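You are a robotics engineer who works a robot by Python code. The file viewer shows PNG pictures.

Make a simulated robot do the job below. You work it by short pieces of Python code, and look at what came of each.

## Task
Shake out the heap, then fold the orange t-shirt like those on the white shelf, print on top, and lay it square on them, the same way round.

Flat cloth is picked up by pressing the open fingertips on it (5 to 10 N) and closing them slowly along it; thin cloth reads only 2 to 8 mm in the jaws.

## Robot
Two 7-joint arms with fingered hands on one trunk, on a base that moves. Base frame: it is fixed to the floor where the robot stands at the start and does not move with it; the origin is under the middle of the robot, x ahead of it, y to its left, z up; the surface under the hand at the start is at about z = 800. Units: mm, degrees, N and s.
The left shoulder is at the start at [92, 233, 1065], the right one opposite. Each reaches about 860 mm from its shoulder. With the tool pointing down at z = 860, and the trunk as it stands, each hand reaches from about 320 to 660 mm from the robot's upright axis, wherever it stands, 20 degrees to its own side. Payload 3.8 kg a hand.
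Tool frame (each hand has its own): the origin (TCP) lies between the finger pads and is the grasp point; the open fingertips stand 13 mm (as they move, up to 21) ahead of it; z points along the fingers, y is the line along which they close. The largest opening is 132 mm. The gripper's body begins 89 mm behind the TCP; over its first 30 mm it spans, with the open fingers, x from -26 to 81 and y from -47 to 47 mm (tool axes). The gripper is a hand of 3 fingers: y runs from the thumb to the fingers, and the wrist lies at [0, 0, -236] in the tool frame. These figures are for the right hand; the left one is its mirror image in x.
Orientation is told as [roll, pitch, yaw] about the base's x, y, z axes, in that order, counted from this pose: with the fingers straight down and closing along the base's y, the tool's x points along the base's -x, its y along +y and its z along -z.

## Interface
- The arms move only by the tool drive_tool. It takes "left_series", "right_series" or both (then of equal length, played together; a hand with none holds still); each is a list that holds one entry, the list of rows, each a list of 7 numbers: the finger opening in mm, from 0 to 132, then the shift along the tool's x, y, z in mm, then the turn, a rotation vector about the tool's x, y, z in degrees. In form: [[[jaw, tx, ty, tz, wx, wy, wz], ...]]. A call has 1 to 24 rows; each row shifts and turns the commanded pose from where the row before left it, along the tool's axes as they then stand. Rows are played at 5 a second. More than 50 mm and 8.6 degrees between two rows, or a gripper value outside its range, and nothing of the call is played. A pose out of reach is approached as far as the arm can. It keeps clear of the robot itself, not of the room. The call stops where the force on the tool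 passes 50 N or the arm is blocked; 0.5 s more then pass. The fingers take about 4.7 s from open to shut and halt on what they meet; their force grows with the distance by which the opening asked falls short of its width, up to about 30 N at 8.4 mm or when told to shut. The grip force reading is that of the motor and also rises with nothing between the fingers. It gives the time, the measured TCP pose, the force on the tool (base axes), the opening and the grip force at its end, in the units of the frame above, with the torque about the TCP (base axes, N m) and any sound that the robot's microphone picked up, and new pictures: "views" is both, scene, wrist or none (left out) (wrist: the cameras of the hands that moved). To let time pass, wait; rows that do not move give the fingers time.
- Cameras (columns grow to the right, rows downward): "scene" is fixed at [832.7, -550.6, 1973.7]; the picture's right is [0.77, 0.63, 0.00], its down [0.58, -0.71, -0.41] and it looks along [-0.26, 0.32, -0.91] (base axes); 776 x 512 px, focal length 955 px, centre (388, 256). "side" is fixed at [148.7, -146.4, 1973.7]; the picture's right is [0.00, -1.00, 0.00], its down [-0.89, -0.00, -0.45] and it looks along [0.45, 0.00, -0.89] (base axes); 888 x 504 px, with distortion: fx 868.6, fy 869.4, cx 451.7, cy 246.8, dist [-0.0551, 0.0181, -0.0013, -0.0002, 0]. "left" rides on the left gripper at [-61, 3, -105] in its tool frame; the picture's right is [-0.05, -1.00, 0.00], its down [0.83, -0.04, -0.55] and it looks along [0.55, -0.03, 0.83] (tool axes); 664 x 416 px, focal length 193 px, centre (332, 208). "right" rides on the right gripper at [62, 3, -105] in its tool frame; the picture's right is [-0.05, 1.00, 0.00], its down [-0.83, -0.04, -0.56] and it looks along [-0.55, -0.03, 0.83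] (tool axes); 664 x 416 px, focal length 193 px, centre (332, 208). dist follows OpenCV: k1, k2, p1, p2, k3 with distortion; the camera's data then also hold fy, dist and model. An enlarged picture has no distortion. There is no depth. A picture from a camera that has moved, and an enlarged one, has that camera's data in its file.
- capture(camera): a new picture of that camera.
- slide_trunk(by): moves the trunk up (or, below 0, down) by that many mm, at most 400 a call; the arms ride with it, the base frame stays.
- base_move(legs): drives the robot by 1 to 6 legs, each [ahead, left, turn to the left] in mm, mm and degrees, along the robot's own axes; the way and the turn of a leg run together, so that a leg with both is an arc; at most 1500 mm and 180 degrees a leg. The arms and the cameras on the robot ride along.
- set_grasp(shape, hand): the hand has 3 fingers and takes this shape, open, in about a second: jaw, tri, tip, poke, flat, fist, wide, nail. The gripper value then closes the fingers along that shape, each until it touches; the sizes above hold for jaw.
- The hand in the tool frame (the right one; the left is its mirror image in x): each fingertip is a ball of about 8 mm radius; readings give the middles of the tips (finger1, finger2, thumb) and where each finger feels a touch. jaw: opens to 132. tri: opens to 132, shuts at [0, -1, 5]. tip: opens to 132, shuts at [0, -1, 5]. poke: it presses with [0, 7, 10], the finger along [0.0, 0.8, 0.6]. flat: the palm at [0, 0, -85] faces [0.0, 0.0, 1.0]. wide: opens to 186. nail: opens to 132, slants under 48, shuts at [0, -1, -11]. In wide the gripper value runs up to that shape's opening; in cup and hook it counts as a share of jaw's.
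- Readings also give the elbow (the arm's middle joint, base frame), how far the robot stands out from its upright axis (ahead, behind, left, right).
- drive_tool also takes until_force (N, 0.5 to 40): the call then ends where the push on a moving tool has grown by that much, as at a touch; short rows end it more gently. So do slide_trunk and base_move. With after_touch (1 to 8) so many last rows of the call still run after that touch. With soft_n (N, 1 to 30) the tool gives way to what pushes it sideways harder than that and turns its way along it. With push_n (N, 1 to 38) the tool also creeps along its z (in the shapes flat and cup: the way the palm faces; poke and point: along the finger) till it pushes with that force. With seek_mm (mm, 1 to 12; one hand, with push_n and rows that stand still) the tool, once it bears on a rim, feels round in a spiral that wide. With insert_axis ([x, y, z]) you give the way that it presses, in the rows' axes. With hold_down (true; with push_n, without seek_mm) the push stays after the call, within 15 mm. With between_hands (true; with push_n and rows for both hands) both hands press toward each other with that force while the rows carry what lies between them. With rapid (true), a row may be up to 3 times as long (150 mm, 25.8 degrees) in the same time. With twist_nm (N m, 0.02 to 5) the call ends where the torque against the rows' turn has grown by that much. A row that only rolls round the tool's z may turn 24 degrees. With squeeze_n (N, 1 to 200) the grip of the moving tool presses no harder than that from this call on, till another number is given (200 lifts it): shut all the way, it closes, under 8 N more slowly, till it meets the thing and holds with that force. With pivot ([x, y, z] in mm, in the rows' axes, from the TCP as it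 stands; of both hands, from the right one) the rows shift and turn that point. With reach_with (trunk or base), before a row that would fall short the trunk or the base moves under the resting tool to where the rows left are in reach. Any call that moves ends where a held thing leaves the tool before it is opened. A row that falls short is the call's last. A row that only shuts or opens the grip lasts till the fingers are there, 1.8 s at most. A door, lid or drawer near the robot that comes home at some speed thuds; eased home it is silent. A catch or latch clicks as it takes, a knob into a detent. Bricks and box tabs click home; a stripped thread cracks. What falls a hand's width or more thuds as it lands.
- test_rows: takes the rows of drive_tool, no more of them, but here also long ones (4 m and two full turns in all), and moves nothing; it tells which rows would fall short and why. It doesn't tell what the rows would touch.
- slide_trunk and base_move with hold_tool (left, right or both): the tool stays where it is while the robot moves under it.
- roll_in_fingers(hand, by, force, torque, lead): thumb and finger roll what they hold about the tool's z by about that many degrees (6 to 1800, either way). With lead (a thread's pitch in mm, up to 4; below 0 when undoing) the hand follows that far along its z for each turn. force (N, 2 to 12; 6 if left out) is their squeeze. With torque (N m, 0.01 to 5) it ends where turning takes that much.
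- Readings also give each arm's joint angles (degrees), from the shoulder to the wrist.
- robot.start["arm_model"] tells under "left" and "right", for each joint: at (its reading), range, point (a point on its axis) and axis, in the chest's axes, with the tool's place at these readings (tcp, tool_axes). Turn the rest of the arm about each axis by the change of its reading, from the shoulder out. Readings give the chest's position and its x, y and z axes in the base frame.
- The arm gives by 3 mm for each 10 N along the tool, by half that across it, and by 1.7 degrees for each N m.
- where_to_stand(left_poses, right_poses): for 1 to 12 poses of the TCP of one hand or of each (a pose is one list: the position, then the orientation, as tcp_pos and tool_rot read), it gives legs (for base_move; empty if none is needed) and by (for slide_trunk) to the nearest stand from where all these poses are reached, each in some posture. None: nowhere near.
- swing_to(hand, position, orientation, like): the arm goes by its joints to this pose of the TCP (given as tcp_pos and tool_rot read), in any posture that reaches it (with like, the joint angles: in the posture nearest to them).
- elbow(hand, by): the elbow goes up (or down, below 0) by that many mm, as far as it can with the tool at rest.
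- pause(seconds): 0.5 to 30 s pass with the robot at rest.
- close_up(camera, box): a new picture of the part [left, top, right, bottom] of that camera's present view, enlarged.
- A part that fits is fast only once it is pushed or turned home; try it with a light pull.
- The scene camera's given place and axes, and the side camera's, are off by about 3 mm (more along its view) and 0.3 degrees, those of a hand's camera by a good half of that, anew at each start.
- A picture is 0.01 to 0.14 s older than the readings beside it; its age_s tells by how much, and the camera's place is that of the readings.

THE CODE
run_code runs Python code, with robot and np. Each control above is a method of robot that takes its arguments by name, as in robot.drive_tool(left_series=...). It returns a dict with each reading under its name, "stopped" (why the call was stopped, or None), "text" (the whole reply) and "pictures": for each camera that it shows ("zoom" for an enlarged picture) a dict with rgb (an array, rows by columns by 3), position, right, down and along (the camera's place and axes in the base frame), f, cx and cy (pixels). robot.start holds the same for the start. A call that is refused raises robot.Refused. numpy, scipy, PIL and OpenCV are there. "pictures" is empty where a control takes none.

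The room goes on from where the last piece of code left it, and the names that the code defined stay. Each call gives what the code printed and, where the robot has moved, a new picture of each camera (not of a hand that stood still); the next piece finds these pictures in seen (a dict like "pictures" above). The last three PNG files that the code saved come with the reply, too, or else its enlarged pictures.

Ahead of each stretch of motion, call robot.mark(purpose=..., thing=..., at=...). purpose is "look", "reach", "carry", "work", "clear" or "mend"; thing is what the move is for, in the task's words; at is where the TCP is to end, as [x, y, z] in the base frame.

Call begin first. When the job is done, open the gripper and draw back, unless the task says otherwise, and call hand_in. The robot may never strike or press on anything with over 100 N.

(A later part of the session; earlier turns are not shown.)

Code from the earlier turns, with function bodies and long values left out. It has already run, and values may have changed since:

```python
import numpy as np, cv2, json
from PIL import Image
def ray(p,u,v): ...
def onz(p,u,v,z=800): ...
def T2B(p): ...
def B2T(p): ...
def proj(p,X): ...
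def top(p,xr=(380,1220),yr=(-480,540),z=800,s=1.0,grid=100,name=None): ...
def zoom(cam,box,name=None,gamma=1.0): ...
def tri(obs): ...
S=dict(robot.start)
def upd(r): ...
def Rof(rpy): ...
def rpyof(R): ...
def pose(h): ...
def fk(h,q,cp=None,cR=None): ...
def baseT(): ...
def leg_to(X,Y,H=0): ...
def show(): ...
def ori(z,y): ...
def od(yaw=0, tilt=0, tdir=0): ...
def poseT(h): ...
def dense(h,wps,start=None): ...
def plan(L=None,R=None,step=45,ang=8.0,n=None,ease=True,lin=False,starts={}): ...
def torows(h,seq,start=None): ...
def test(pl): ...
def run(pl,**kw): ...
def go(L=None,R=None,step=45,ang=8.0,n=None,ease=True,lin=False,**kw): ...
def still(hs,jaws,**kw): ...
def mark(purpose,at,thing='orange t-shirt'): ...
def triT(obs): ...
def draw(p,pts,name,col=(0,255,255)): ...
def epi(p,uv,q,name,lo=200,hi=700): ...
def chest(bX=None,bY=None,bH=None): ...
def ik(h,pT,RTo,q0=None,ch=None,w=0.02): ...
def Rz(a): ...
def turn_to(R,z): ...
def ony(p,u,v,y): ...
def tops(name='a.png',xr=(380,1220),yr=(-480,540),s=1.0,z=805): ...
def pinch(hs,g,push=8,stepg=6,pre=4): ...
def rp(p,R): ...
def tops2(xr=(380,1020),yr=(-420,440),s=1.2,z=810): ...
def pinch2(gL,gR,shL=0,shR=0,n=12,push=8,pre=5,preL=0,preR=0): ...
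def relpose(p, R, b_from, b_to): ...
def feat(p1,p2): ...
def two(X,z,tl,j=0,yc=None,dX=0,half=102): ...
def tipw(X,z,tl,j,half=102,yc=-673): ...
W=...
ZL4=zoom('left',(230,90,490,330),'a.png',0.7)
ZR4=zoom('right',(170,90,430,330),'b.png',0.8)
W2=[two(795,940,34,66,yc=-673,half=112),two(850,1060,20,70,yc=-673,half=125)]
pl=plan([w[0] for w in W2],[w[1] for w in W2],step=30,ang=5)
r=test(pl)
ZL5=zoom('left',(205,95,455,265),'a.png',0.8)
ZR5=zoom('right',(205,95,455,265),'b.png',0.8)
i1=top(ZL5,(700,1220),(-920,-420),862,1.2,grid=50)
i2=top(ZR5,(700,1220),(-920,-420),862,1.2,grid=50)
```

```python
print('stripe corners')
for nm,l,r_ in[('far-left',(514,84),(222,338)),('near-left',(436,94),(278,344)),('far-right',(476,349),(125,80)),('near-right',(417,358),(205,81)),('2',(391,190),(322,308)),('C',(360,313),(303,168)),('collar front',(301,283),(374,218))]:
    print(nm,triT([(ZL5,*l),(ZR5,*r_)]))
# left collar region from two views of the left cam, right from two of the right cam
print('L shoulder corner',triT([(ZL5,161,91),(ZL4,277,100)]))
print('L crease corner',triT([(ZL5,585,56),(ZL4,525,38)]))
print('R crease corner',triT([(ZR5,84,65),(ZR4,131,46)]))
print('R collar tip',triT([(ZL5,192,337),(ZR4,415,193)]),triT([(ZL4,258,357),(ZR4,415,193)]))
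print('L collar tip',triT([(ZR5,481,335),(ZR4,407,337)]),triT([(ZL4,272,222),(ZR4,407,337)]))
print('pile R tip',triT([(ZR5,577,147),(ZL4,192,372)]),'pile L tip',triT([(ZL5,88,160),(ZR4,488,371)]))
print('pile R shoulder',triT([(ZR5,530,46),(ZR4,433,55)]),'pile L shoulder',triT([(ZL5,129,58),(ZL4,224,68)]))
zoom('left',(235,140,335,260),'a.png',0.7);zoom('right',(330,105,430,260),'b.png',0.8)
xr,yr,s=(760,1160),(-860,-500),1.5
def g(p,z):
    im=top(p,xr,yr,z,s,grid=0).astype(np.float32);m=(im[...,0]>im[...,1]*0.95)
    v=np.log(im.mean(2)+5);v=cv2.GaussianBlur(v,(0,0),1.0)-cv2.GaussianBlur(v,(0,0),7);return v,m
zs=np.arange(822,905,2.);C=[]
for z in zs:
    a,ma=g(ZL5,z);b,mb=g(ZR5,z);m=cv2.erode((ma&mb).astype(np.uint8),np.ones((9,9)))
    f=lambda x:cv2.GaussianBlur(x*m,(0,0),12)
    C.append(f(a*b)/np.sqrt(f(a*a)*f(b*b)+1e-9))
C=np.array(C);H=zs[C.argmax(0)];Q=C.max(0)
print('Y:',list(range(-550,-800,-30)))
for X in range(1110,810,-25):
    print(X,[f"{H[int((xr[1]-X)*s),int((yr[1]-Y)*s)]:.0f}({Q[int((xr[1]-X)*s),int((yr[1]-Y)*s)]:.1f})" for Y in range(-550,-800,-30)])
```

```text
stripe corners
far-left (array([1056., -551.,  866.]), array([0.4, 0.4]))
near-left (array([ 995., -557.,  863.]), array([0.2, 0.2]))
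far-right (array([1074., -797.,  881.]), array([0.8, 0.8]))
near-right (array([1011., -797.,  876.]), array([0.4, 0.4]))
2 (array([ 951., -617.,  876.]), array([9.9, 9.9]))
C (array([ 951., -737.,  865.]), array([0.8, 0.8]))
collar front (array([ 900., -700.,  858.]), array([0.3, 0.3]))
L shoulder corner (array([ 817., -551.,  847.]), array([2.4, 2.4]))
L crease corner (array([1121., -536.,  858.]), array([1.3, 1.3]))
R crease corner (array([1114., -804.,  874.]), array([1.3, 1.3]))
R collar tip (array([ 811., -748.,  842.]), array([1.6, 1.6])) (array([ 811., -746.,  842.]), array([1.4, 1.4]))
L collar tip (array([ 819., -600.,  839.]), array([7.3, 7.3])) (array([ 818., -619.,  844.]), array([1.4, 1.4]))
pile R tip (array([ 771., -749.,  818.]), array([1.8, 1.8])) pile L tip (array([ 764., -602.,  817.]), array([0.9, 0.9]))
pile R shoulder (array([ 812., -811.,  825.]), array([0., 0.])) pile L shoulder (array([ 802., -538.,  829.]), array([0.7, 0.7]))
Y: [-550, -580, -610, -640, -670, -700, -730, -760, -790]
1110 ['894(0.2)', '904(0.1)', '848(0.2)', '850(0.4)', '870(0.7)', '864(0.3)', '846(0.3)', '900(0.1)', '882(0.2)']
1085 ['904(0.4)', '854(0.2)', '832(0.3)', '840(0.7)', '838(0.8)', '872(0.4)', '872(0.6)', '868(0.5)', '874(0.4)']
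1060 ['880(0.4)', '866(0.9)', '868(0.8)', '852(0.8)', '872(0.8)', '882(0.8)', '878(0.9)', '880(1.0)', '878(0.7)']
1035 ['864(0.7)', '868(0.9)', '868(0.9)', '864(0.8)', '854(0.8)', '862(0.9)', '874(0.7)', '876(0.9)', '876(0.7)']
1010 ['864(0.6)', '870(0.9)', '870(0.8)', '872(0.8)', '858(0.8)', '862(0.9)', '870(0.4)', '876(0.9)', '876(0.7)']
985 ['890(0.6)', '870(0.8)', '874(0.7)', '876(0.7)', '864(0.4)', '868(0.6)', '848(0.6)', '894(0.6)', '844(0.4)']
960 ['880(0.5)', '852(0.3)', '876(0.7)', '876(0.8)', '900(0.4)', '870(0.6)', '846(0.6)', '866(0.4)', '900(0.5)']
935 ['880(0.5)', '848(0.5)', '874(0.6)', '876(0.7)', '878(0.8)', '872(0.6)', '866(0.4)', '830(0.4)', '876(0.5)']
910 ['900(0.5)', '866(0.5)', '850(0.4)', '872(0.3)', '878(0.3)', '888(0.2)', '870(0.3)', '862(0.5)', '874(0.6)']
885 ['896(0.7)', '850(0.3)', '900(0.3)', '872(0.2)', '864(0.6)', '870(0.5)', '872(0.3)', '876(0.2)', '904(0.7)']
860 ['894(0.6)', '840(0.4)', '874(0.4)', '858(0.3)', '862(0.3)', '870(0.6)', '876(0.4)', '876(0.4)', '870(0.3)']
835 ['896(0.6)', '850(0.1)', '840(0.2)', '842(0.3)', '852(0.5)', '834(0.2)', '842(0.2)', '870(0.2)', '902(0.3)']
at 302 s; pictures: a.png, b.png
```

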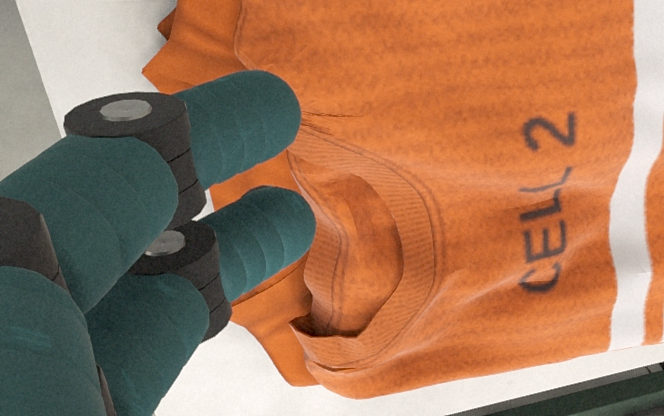

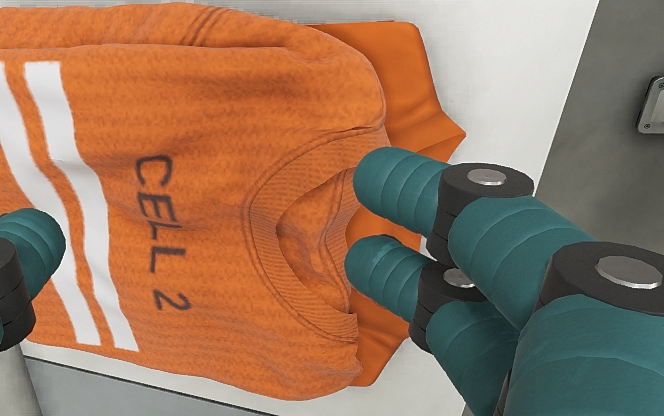

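```python
def tip1(X,Y,z,tl,j):
    R=od(90,tl,0);off=R@np.array([0,j/2+8,6]);return (np.array([X,Y,z])-off,R,j)
Lw=[((812,-570,945),od(90,34,0),60),tip1(790,-583,845,44,56)]
Rw=[((815,-780,945),od(90,34,0),60),tip1(793,-770,845,44,56)]
pl=plan(Lw,Rw,step=30,ang=5);r=test(pl)
assert 'every row is in reach' in r['text']
mark('reach',(843,-676,868))
run(pl);show()
ZL6=zoom('left',(230,90,450,300),'a.png',0.7);ZR6=zoom('right',(220,90,440,300),'b.png',0.8)
```

```text
8 rows: every row is in reach
left fingertips at the last pose, as now bent (base frame): [[482.0, -841.0, 841.0], [473.0, -864.0, 842.0], [534.0, -878.0, 902.0]]
right fingertips at the last pose, as now bent (base frame): [[400.0, -1035.0, 842.0], [410.0, -1013.0, 841.0], [461.0, -1049.0, 902.0]]
t 304.3 stopped None baseT [ 297.5 -669.3   -0.3] trunk [-356.0, 126.0] out [560.0, 280.0, 440.0, 460.0]
left T [ 811.9 -583.6  874.8] z [ 0.69 -0.   -0.72] y [-0.72 -0.   -0.69] F [ 0.1 -0.7  0.3] gap 55.5 gf 0.1 elb [ 675. -294. 1118.] q [121.2, 58.8, -89.0, 134.0, -131.5, 87.1, 108.0]
right T [ 814.9 -769.5  874.4] z [ 0.69 -0.   -0.72] y [-0.72  0.01 -0.69] F [0.1 0.2 0.3] gap 54.9 gf 0.0 elb [  669. -1066.  1072.] q [109.8, 59.6, -76.7, 134.2, -134.2, 92.9, 100.5]
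at 304 s; pictures: scene, right, left, side, a.png, b.png
```

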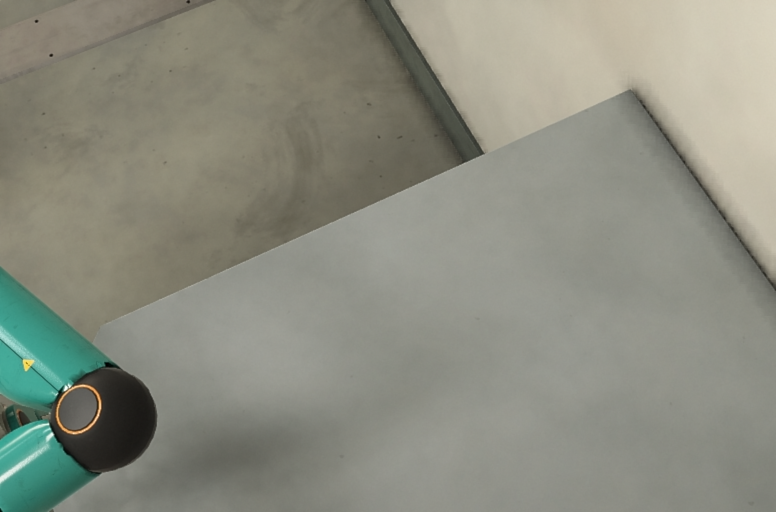

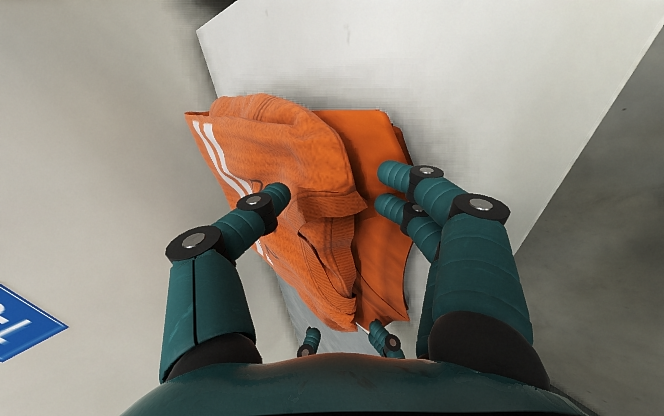

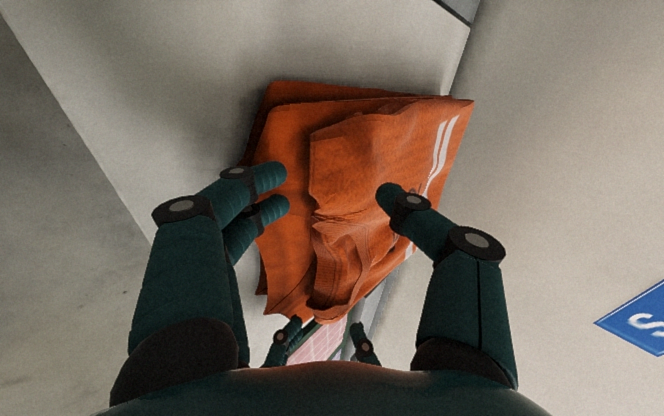

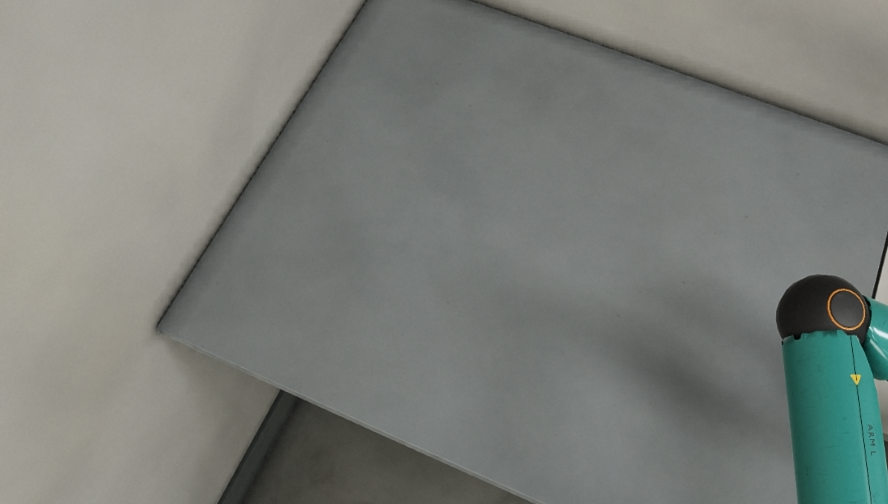

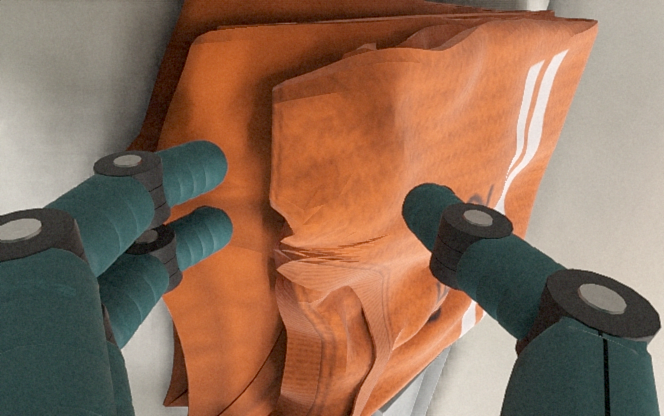

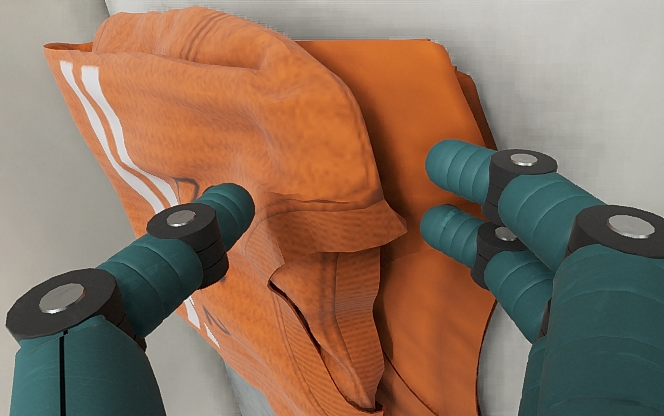

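```python
print('L corner',triT([(ZL6,273,87),(ZL4,277,100),(ZL5,161,91)]))
print('L notch',triT([(ZL6,270,202),(ZL4,274,190)]))
print('L rib',triT([(ZL6,276,268),(ZL4,272,233)]))
print('R tip',triT([(ZR6,407,221),(ZR4,415,193),(ZL5,192,337)]))
print('R neck seam',triT([(ZR6,383,199),(ZR4,394,169),(ZR5,503,140)]))
print('pile Lsh',triT([(ZL6,197,36),(ZL4,224,68),(ZL5,129,58)]),'Rsh',triT([(ZR6,437,42),(ZR4,433,55),(ZR5,530,46)]))
for uv in[(372,150),(355,100),(320,65)]:
    print(uv,[(z,B2T(onz(ZR6,*uv,z)).round()[:2].tolist()) for z in(840,850,860)])
for uv in[(362,90),(385,130)]:
    print('R4',uv,[(z,B2T(onz(ZR4,*uv,z)).round()[:2].tolist()) for z in(840,850,860)])
for uv in[(500,110),(485,80)]:
    print('R5',uv,[(z,B2T(onz(ZR5,*uv,z)).round()[:2].tolist()) for z in(840,850,860)])
for h in('left','right'):
    p,R=poseT(h);print(h,[(p+R@np.array(t)).round().tolist() for t in S[h+'_fingertips']])
zoom('left',(250,290,390,370),'a.png',0.6);zoom('right',(280,280,420,370),'b.png',0.7)
```

```text
L corner (array([ 817., -551.,  847.]), array([0.9, 1.9, 2.8]))
L notch (array([ 797., -577.,  869.]), array([0.9, 0.9]))
L rib (array([ 819., -627.,  845.]), array([0.3, 0.3]))
R tip (array([ 811., -749.,  841.]), array([1.7, 2.4, 1.4]))
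R neck seam (array([ 819., -760.,  846.]), array([0.3, 0.3, 0.2]))
pile Lsh (array([ 802., -537.,  830.]), array([0.7, 0.4, 1.1])) Rsh (array([ 812., -811.,  826.]), array([0.8, 0.6, 0.3]))
(372, 150) [(840, [829.0, -775.0]), (850, [820.0, -780.0]), (860, [812.0, -785.0])]
(355, 100) [(840, [837.0, -793.0]), (850, [828.0, -796.0]), (860, [819.0, -800.0])]
(320, 65) [(840, [854.0, -804.0]), (850, [843.0, -806.0]), (860, [833.0, -809.0])]
R4 (362, 90) [(840, [845.0, -794.0]), (850, [833.0, -798.0]), (860, [822.0, -802.0])]
R4 (385, 130) [(840, [830.0, -776.0]), (850, [820.0, -782.0]), (860, [810.0, -787.0])]
R5 (500, 110) [(840, [823.0, -776.0]), (850, [823.0, -779.0]), (860, [822.0, -782.0])]
R5 (485, 80) [(840, [834.0, -794.0]), (850, [834.0, -796.0]), (860, [833.0, -798.0])]
left [[789.0, -572.0, 846.0], [789.0, -595.0, 846.0], [841.0, -584.0, 898.0]]
right [[793.0, -781.0, 845.0], [793.0, -757.0, 846.0], [844.0, -770.0, 897.0]]
at 304 s; pictures: a.png, b.png
```

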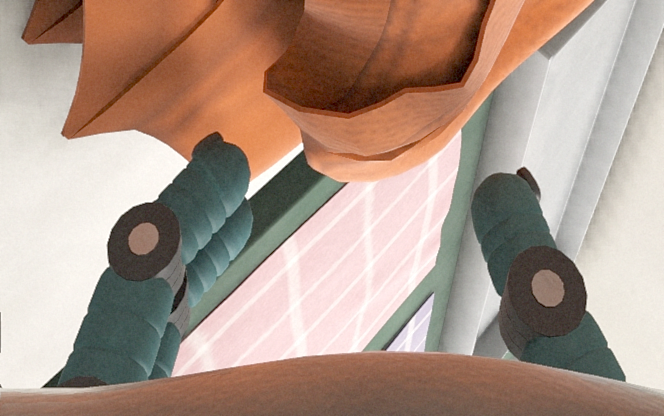

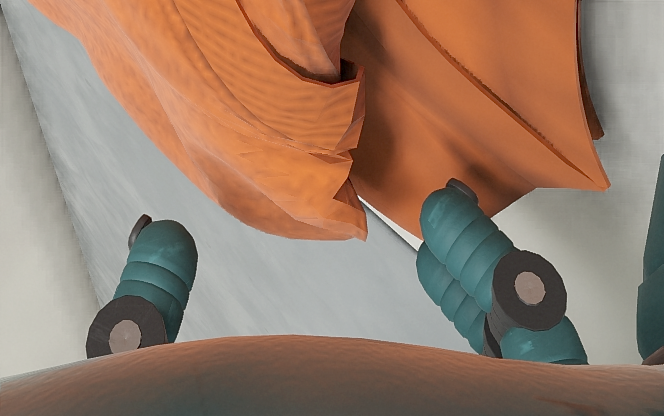

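```python
Lw=[tip1(803,-583,840,44,56),tip1(826,-583,842,44,56)]
Rw=[tip1(806,-770,839,44,56),tip1(830,-770,841,44,56)]
pl=plan(Lw,Rw,step=9,ang=5)
for h in pl:
    p,R,_=pl[h][-1]
    js=np.linspace(56,10,10)[1:]
    for i,j in enumerate(js): pl[h].append((p+R[:,1]*7*(i+1)/len(js),R,j))
    pl[h]+=[(pl[h][-1][0],R,0.)]*3
print(len(pl['left']))
run(pl);show()
```

```text
18
t 310.6 stopped None baseT [ 297.5 -669.3   -0.3] trunk [-356.0, 126.0] out [570.0, 280.0, 450.0, 460.0]
left T [ 842.3 -582.3  865.7] z [ 0.69 -0.   -0.72] y [-0.72 -0.   -0.69] F [ 0.5 -0.9  0.3] gap 9.3 gf 30.0 elb [ 675. -292. 1110.] q [119.1, 58.7, -89.2, 128.2, -133.1, 83.0, 103.8]
right T [ 846.8 -769.6  865.4] z [ 0.69  0.   -0.72] y [-0.72 -0.   -0.69] F [0.5 0.2 0.2] gap 8.1 gf 29.6 elb [  669. -1067.  1068.] q [108.7, 59.4, -77.7, 128.0, -135.9, 87.5, 96.3]
at 311 s; pictures: scene, right, left, side
```

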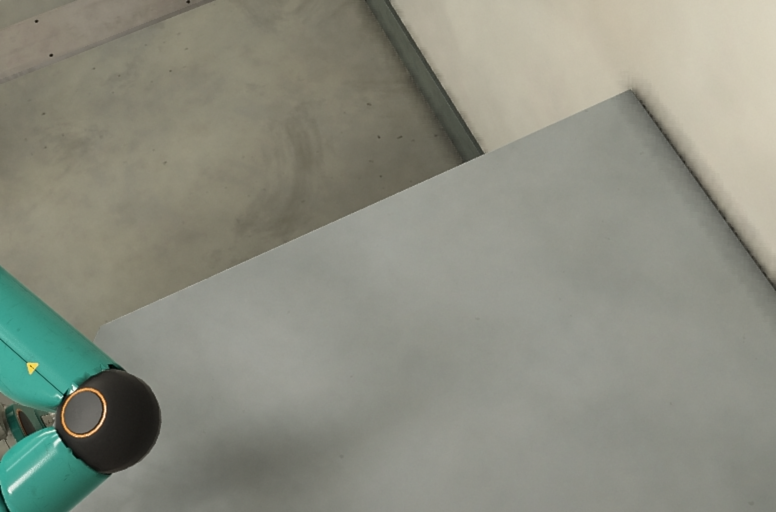

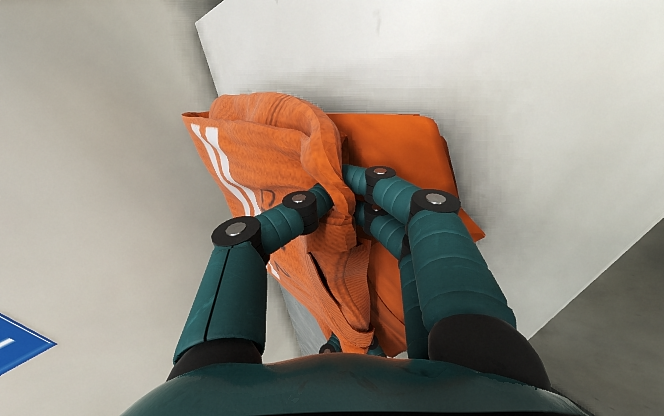

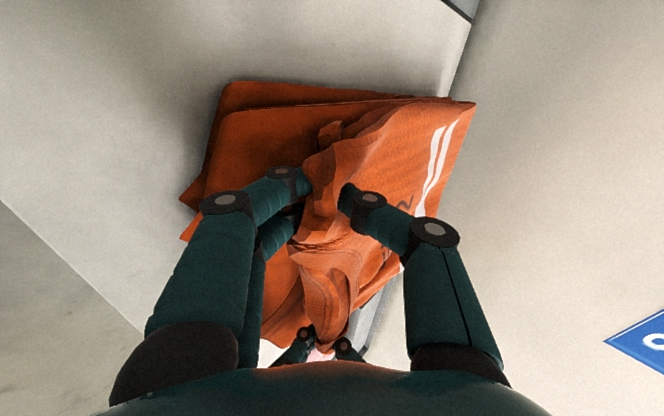

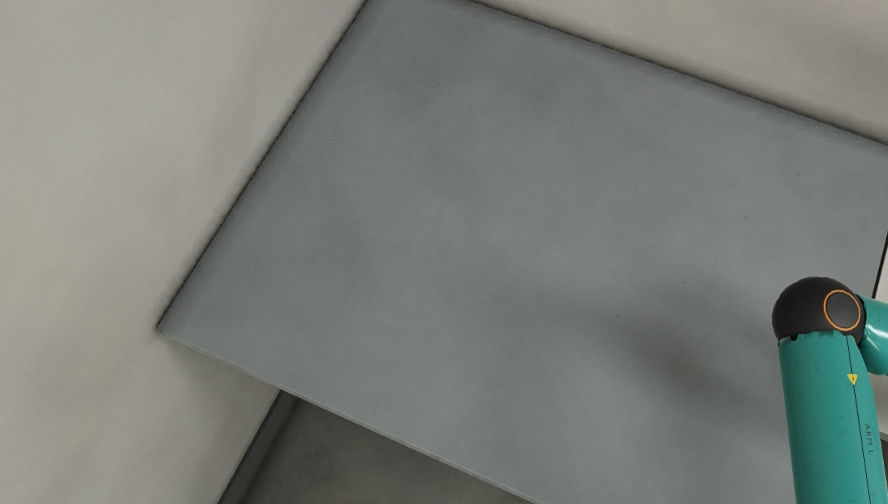

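```python
PL7,PR7=seen['left'],seen['right']
ZL7=zoom('left',(400,85,490,175),'a.png',0.7);ZR7=zoom('right',(170,95,260,185),'b.png',0.8)
mark('work',(813,-676,868))
r=go(L=[((813,-578,868),od(90,46,0),0)],R=[((813,-773,868),od(90,46,0),0)],step=7);show()
ZL8=zoom('left',(400,85,490,175),'c.png',0.7);ZR8=zoom('right',(170,95,260,185),None,0.8)
f=lambda z,g:(255*(z['rgb']/255.)**g).astype(np.uint8)
Image.fromarray(np.hstack([f(ZL7,.7),f(ZL8,.7)])).save('a.png');Image.fromarray(np.hstack([f(ZR7,.8),f(ZR8,.8)])).save('b.png')
```

```text
t 312.4 stopped None baseT [ 297.5 -669.3   -0.3] trunk [-356.0, 126.0] out [540.0, 280.0, 450.0, 460.0]
left T [ 813.8 -578.5  868.2] z [ 0.72 -0.   -0.69] y [-0.69  0.   -0.72] F [ 0.4 -0.8  0.3] gap 9.3 gf 30.1 elb [ 674. -291. 1110.] q [119.2, 58.9, -90.4, 135.2, -136.7, 88.0, 109.3]
right T [ 812.9 -773.8  867.2] z [ 0.72  0.   -0.69] y [-0.69 -0.   -0.72] F [0.8 0.6 0. ] gap 8.1 gf 29.9 elb [  666. -1070.  1065.] q [107.7, 60.0, -77.8, 136.0, -139.0, 93.0, 101.3]
at 314 s; pictures: scene, right, left, side, c.png, a.png, b.png
```

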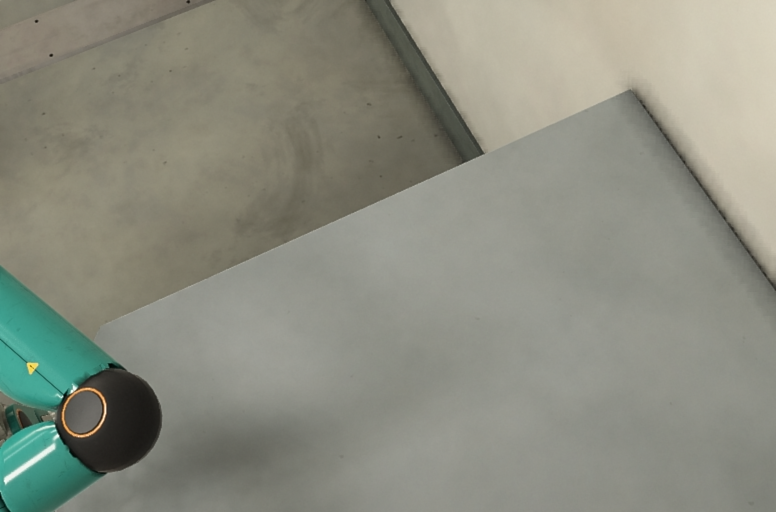

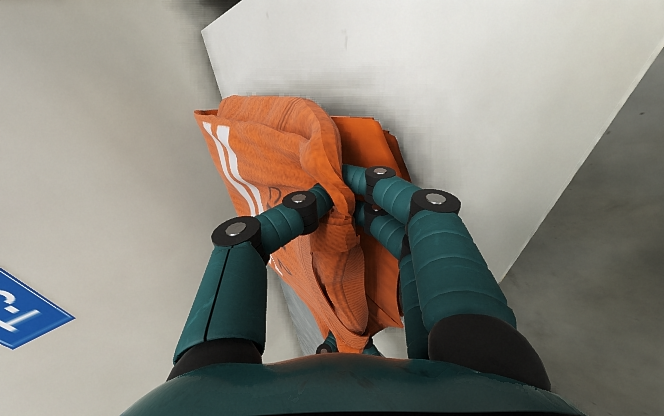

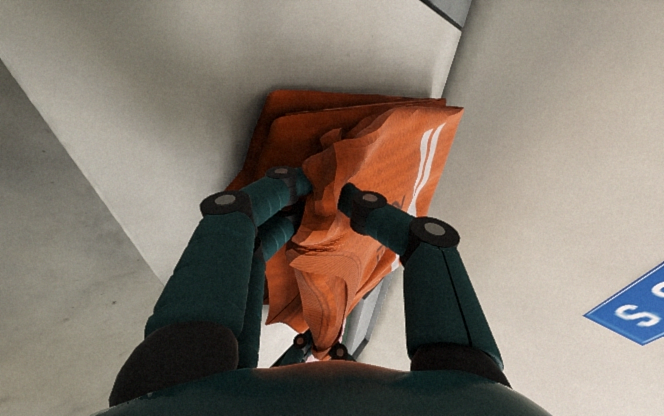

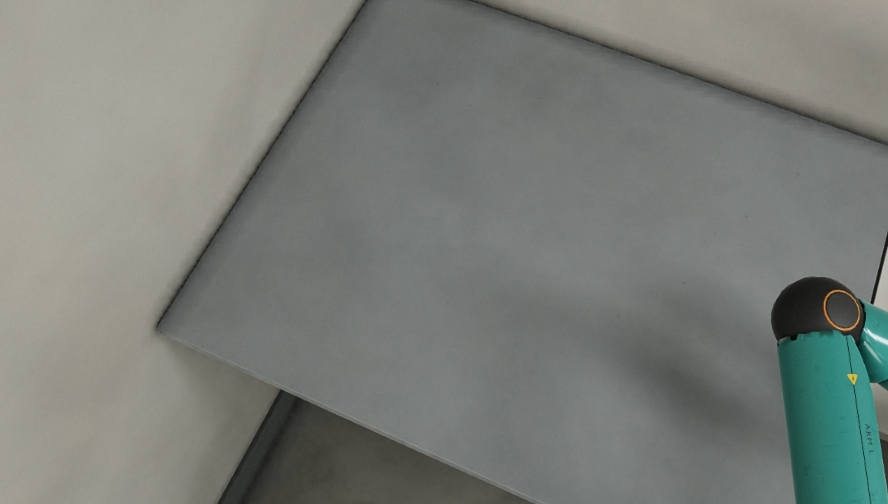

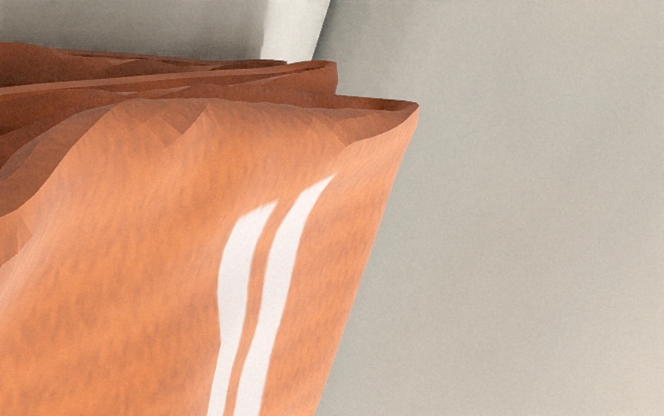

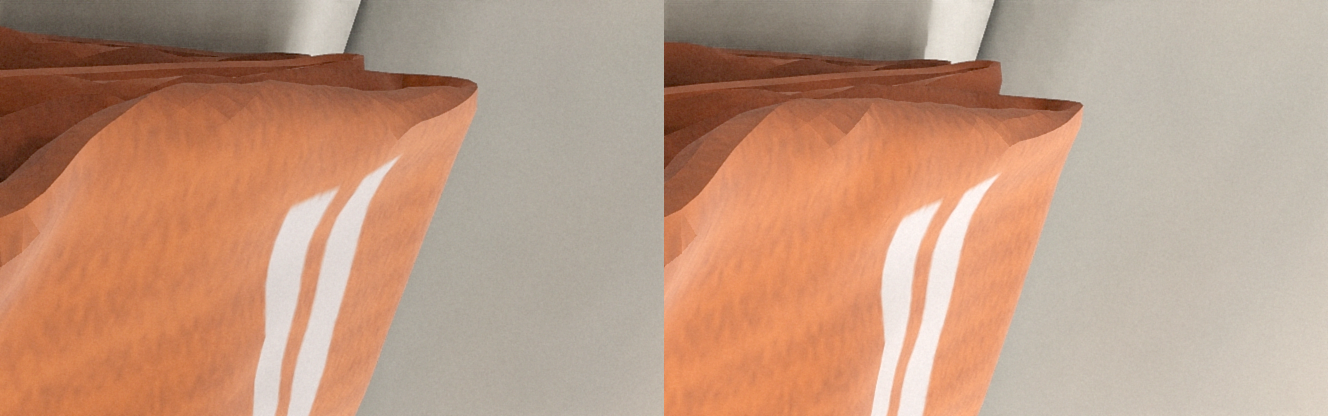

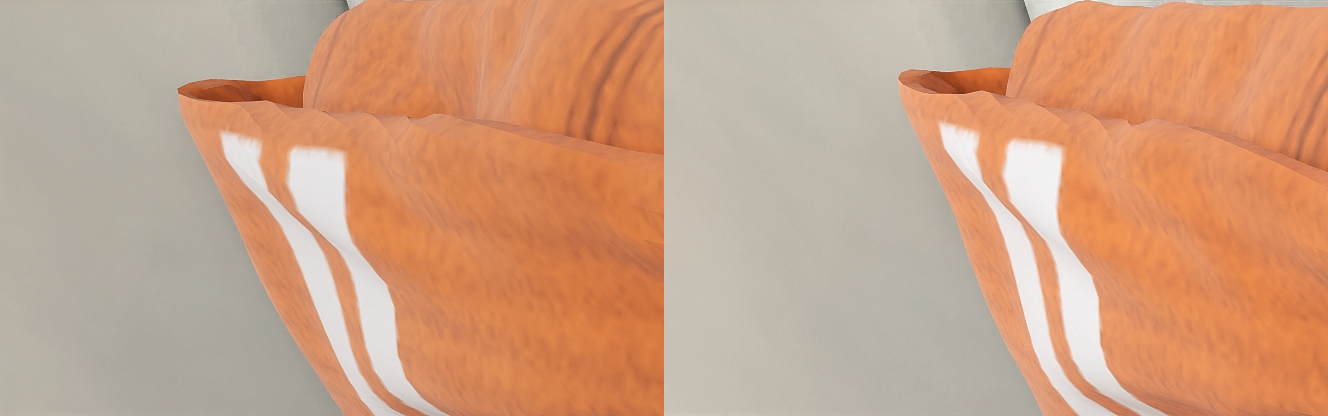

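```python
mark('clear',(780,-676,880))
pl={}
for h,Y in(('left',-578),('right',-773)):
    p0,R0_=poseT(h);p1,R1,_=tip1(797,Y,845,46,54)
    js=np.linspace(12,54,9)
    pl[h]=[(p0+(p1-p0)*(i+1)/9,R1,j) for i,j in enumerate(js)]
p2=plan([tip1(752,-574,846,38,62)],[tip1(752,-777,846,38,62)],step=10,ang=3,starts={h:pl[h][-1] for h in pl})
for h in pl: pl[h]+=p2[h]
r=test(pl)
assert 'every row is in reach' in r['text']
run(pl);show()
ZL9=zoom('left',(230,80,490,330),'a.png',0.7);ZR9=zoom('right',(170,80,430,330),'b.png',0.8)
```

```text
14 rows: every row is in reach
left fingertips at the last pose, as now bent (base frame): [[476.0, -828.0, 866.0], [467.0, -850.0, 865.0], [483.0, -844.0, 878.0]]
right fingertips at the last pose, as now bent (base frame): [[385.0, -1036.0, 867.0], [395.0, -1014.0, 868.0], [399.0, -1029.0, 878.0]]
t 319.4 stopped None baseT [ 297.5 -669.3   -0.3] trunk [-356.0, 126.0] out [530.0, 280.0, 450.0, 470.0]
left T [ 777.6 -573.8  874.7] z [ 0.61  0.01 -0.79] y [-0.79 -0.   -0.61] F [ 0.2 -0.4 -0.3] gap 61.5 gf 0.1 elb [ 668. -286. 1128.] q [122.5, 61.0, -87.1, 137.7, -122.9, 87.5, 108.3]
right T [ 779.4 -776.1  874.7] z [ 0.62  0.   -0.78] y [-0.78 -0.   -0.62] F [0.1 0.3 0.4] gap 60.9 gf 0.0 elb [  663. -1074.  1078.] q [110.2, 61.5, -74.0, 138.6, -126.3, 94.1, 101.5]
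at 319 s; pictures: scene, right, left, side, a.png, b.png
```

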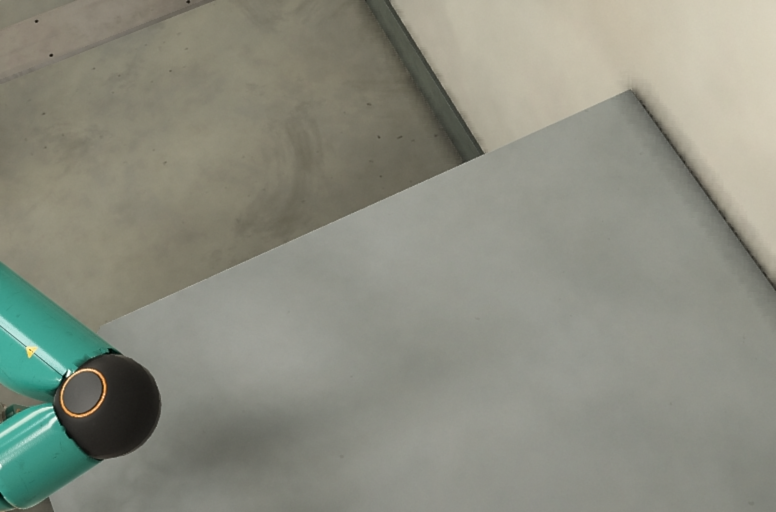

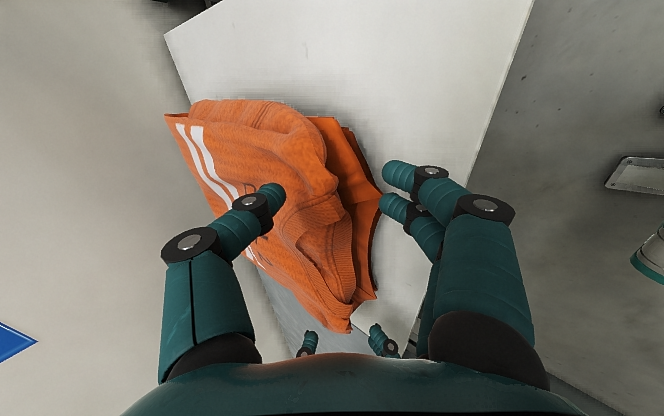

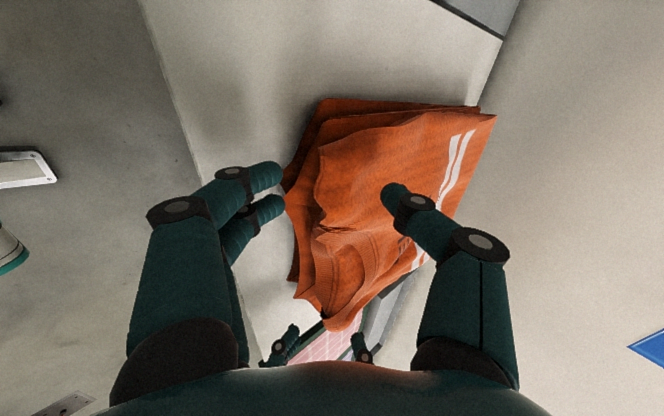

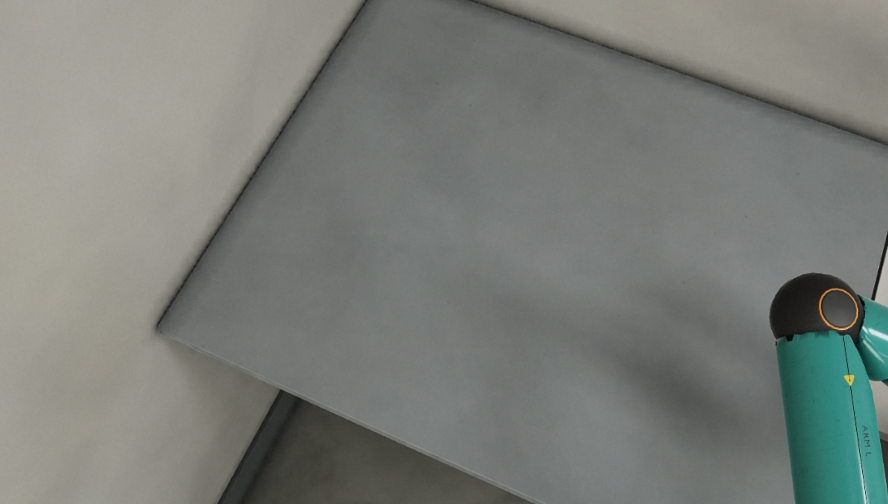

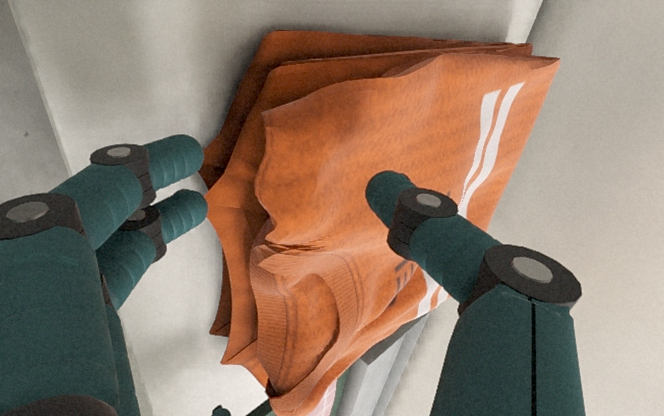

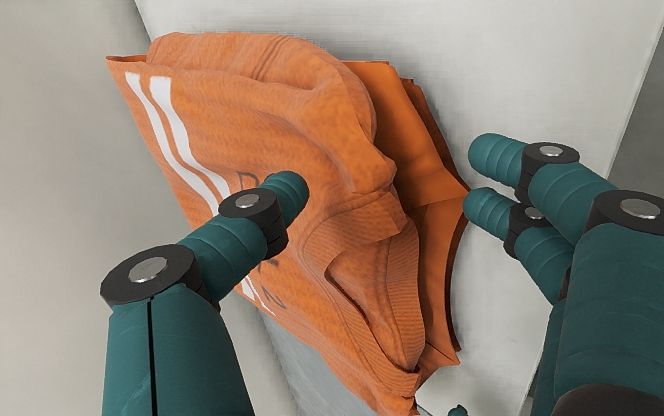

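```python
mark('clear',(850,-673,1100))
W2=[two(785,945,32,80,yc=-675,half=112),two(850,1100,20,110,yc=-673,half=135)]
pl=plan([w[0] for w in W2],[w[1] for w in W2],step=30,ang=5);r=test(pl)
assert 'every row is in reach' in r['text']
run(pl);show()
ZL10=zoom('left',(205,90,455,260),'a.png',0.8);ZR10=zoom('right',(205,90,455,260),'b.png',0.8)
i1=top(ZL10,(700,1220),(-920,-420),858,1.2,grid=50);i2=top(ZR10,(700,1220),(-920,-420),858,1.2,grid=50)
Image.fromarray(np.hstack([i1,i2])).save('c.png')
```

```text
10 rows: every row is in reach
left fingertips at the last pose, as now bent (base frame): [[531.0, -813.0, 1082.0], [520.0, -834.0, 1082.0], [592.0, -854.0, 1110.0]]
right fingertips at the last pose, as now bent (base frame): [[411.0, -1082.0, 1082.0], [421.0, -1061.0, 1081.0], [482.0, -1101.0, 1109.0]]
t 321.8 stopped None baseT [ 297.4 -669.3   -0.3] trunk [-356.0, 126.0] out [630.0, 280.0, 450.0, 450.0]
left T [ 850.4 -537.6 1099.6] z [ 0.34 -0.   -0.94] y [-0.94  0.01 -0.34] F [-0.2 -0.3 -0.1] gap 109.5 gf 0.0 elb [ 635. -290. 1218.] q [141.0, 63.9, -73.5, 93.7, -80.3, 98.6, 62.1]
right T [ 851.  -808.5 1099.5] z [ 0.34 -0.   -0.94] y [-0.94 -0.   -0.34] F [0.1 0.  0.2] gap 108.6 gf 0.0 elb [  642. -1051.  1204.] q [136.8, 62.7, -67.3, 92.9, -83.0, 102.5, 61.9]
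at 322 s; pictures: scene, right, left, side, a.png, b.png, c.png
```

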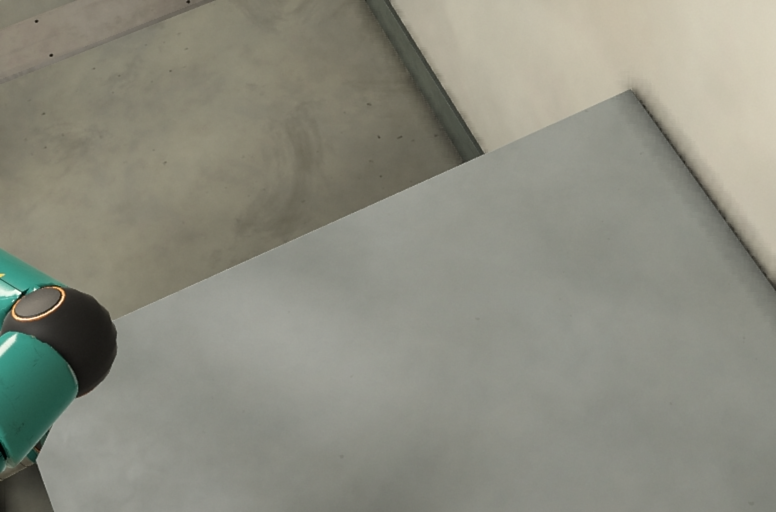

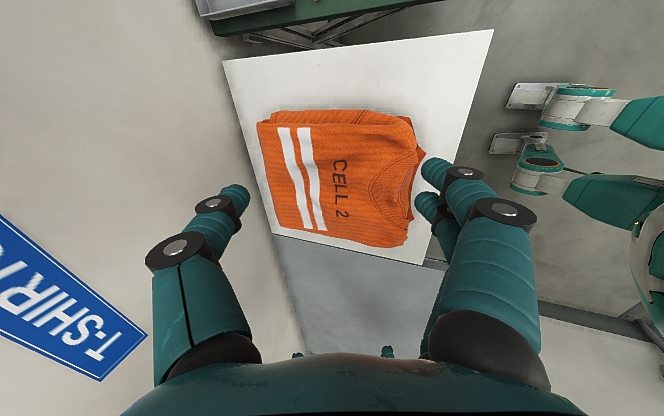

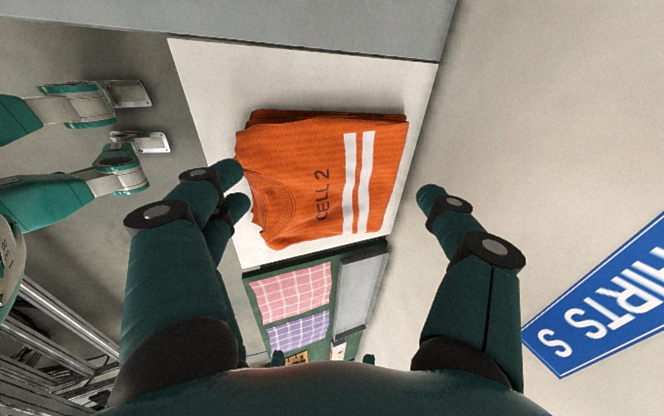

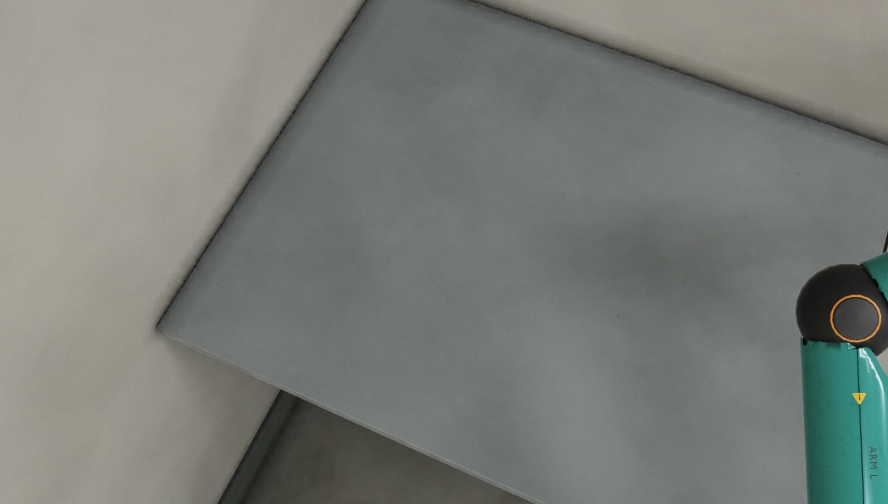

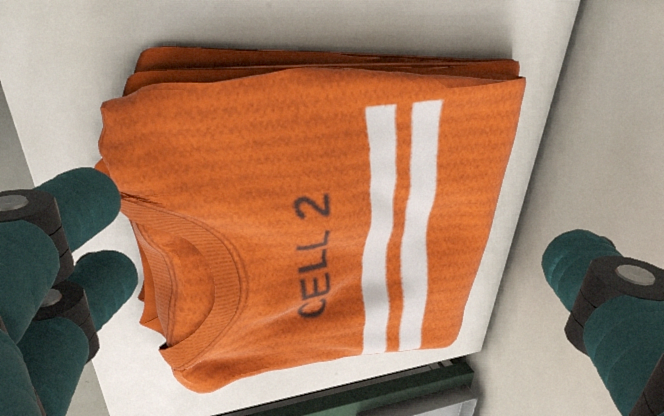

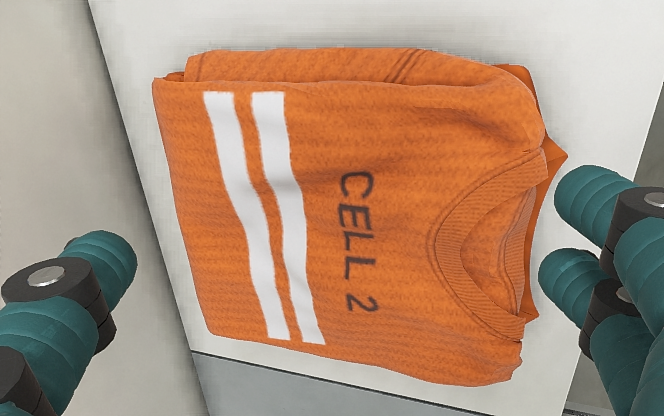

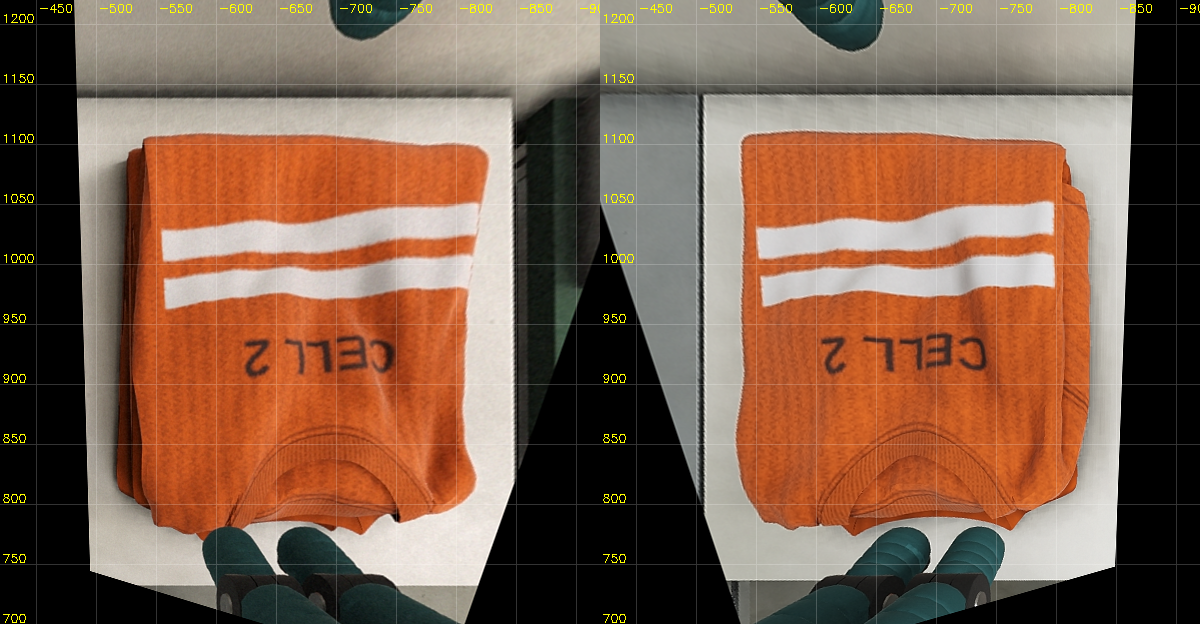

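```python
print('crease L',triT([(ZL10,525,78),(ZL9,559,58)]),'crease R',triT([(ZR10,153,80),(ZR9,106,58)]))
print('shoulder L',triT([(ZL10,103,102),(ZL9,263,112)]))
print('pile R tip',triT([(ZR10,568,156),(ZL9,221,362)]),'pile L tip',triT([(ZR10,539,316),(ZR9,460,362)]))
print('pile R shoulder',triT([(ZR10,524,66),(ZR9,388,62)]))
for nm,l,r_ in[('stripe far-left',(442,100),(268,338)),('stripe near-left',(365,107),(325,344)),('stripe far-right',(420,349),(203,92)),('stripe near-right',(363,353),(283,92))]:
    print(nm,triT([(ZL10,*l),(ZR10,*r_)]))
z2=zoom('right',(205,90,455,260));d=np.abs(cv2.GaussianBlur(z2['rgb'].astype(np.float32),(0,0),2)-cv2.GaussianBlur(ZR10['rgb'].astype(np.float32),(0,0),2)).max(2)
print('change',d.mean().round(2),d.max().round(1))
zoom('right',(240,100,440,255),'a.png',0.85);zoom('left',(225,100,425,255),'b.png',0.8)
```

```text
crease L (array([1105., -540.,  857.]), array([0.1, 0.1])) crease R (array([1088., -807.,  869.]), array([0.5, 0.5]))
shoulder L (array([ 784., -549.,  851.]), array([0.9, 0.9]))
pile R tip (array([ 772., -749.,  818.]), array([1.8, 1.8])) pile L tip (array([ 767., -598.,  814.]), array([1.7, 1.7]))
pile R shoulder (array([ 814., -812.,  827.]), array([0.5, 0.5]))
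stripe far-left (array([1027., -554.,  863.]), array([0.9, 0.9]))
stripe near-left (array([ 963., -557.,  859.]), array([0.9, 0.9]))
stripe far-right (array([1038., -801.,  877.]), array([0.2, 0.2]))
stripe near-right (array([ 977., -800.,  866.]), array([0.3, 0.3]))
change 1.49 3.1
at 322 s; pictures: a.png, b.png
```

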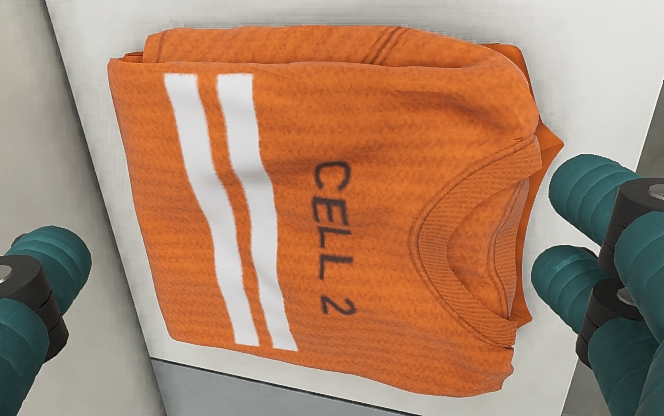

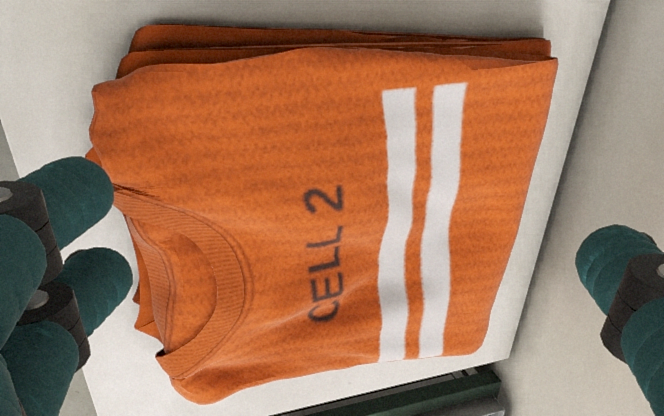

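Request:
hand_in()

```text
Handed in.
```

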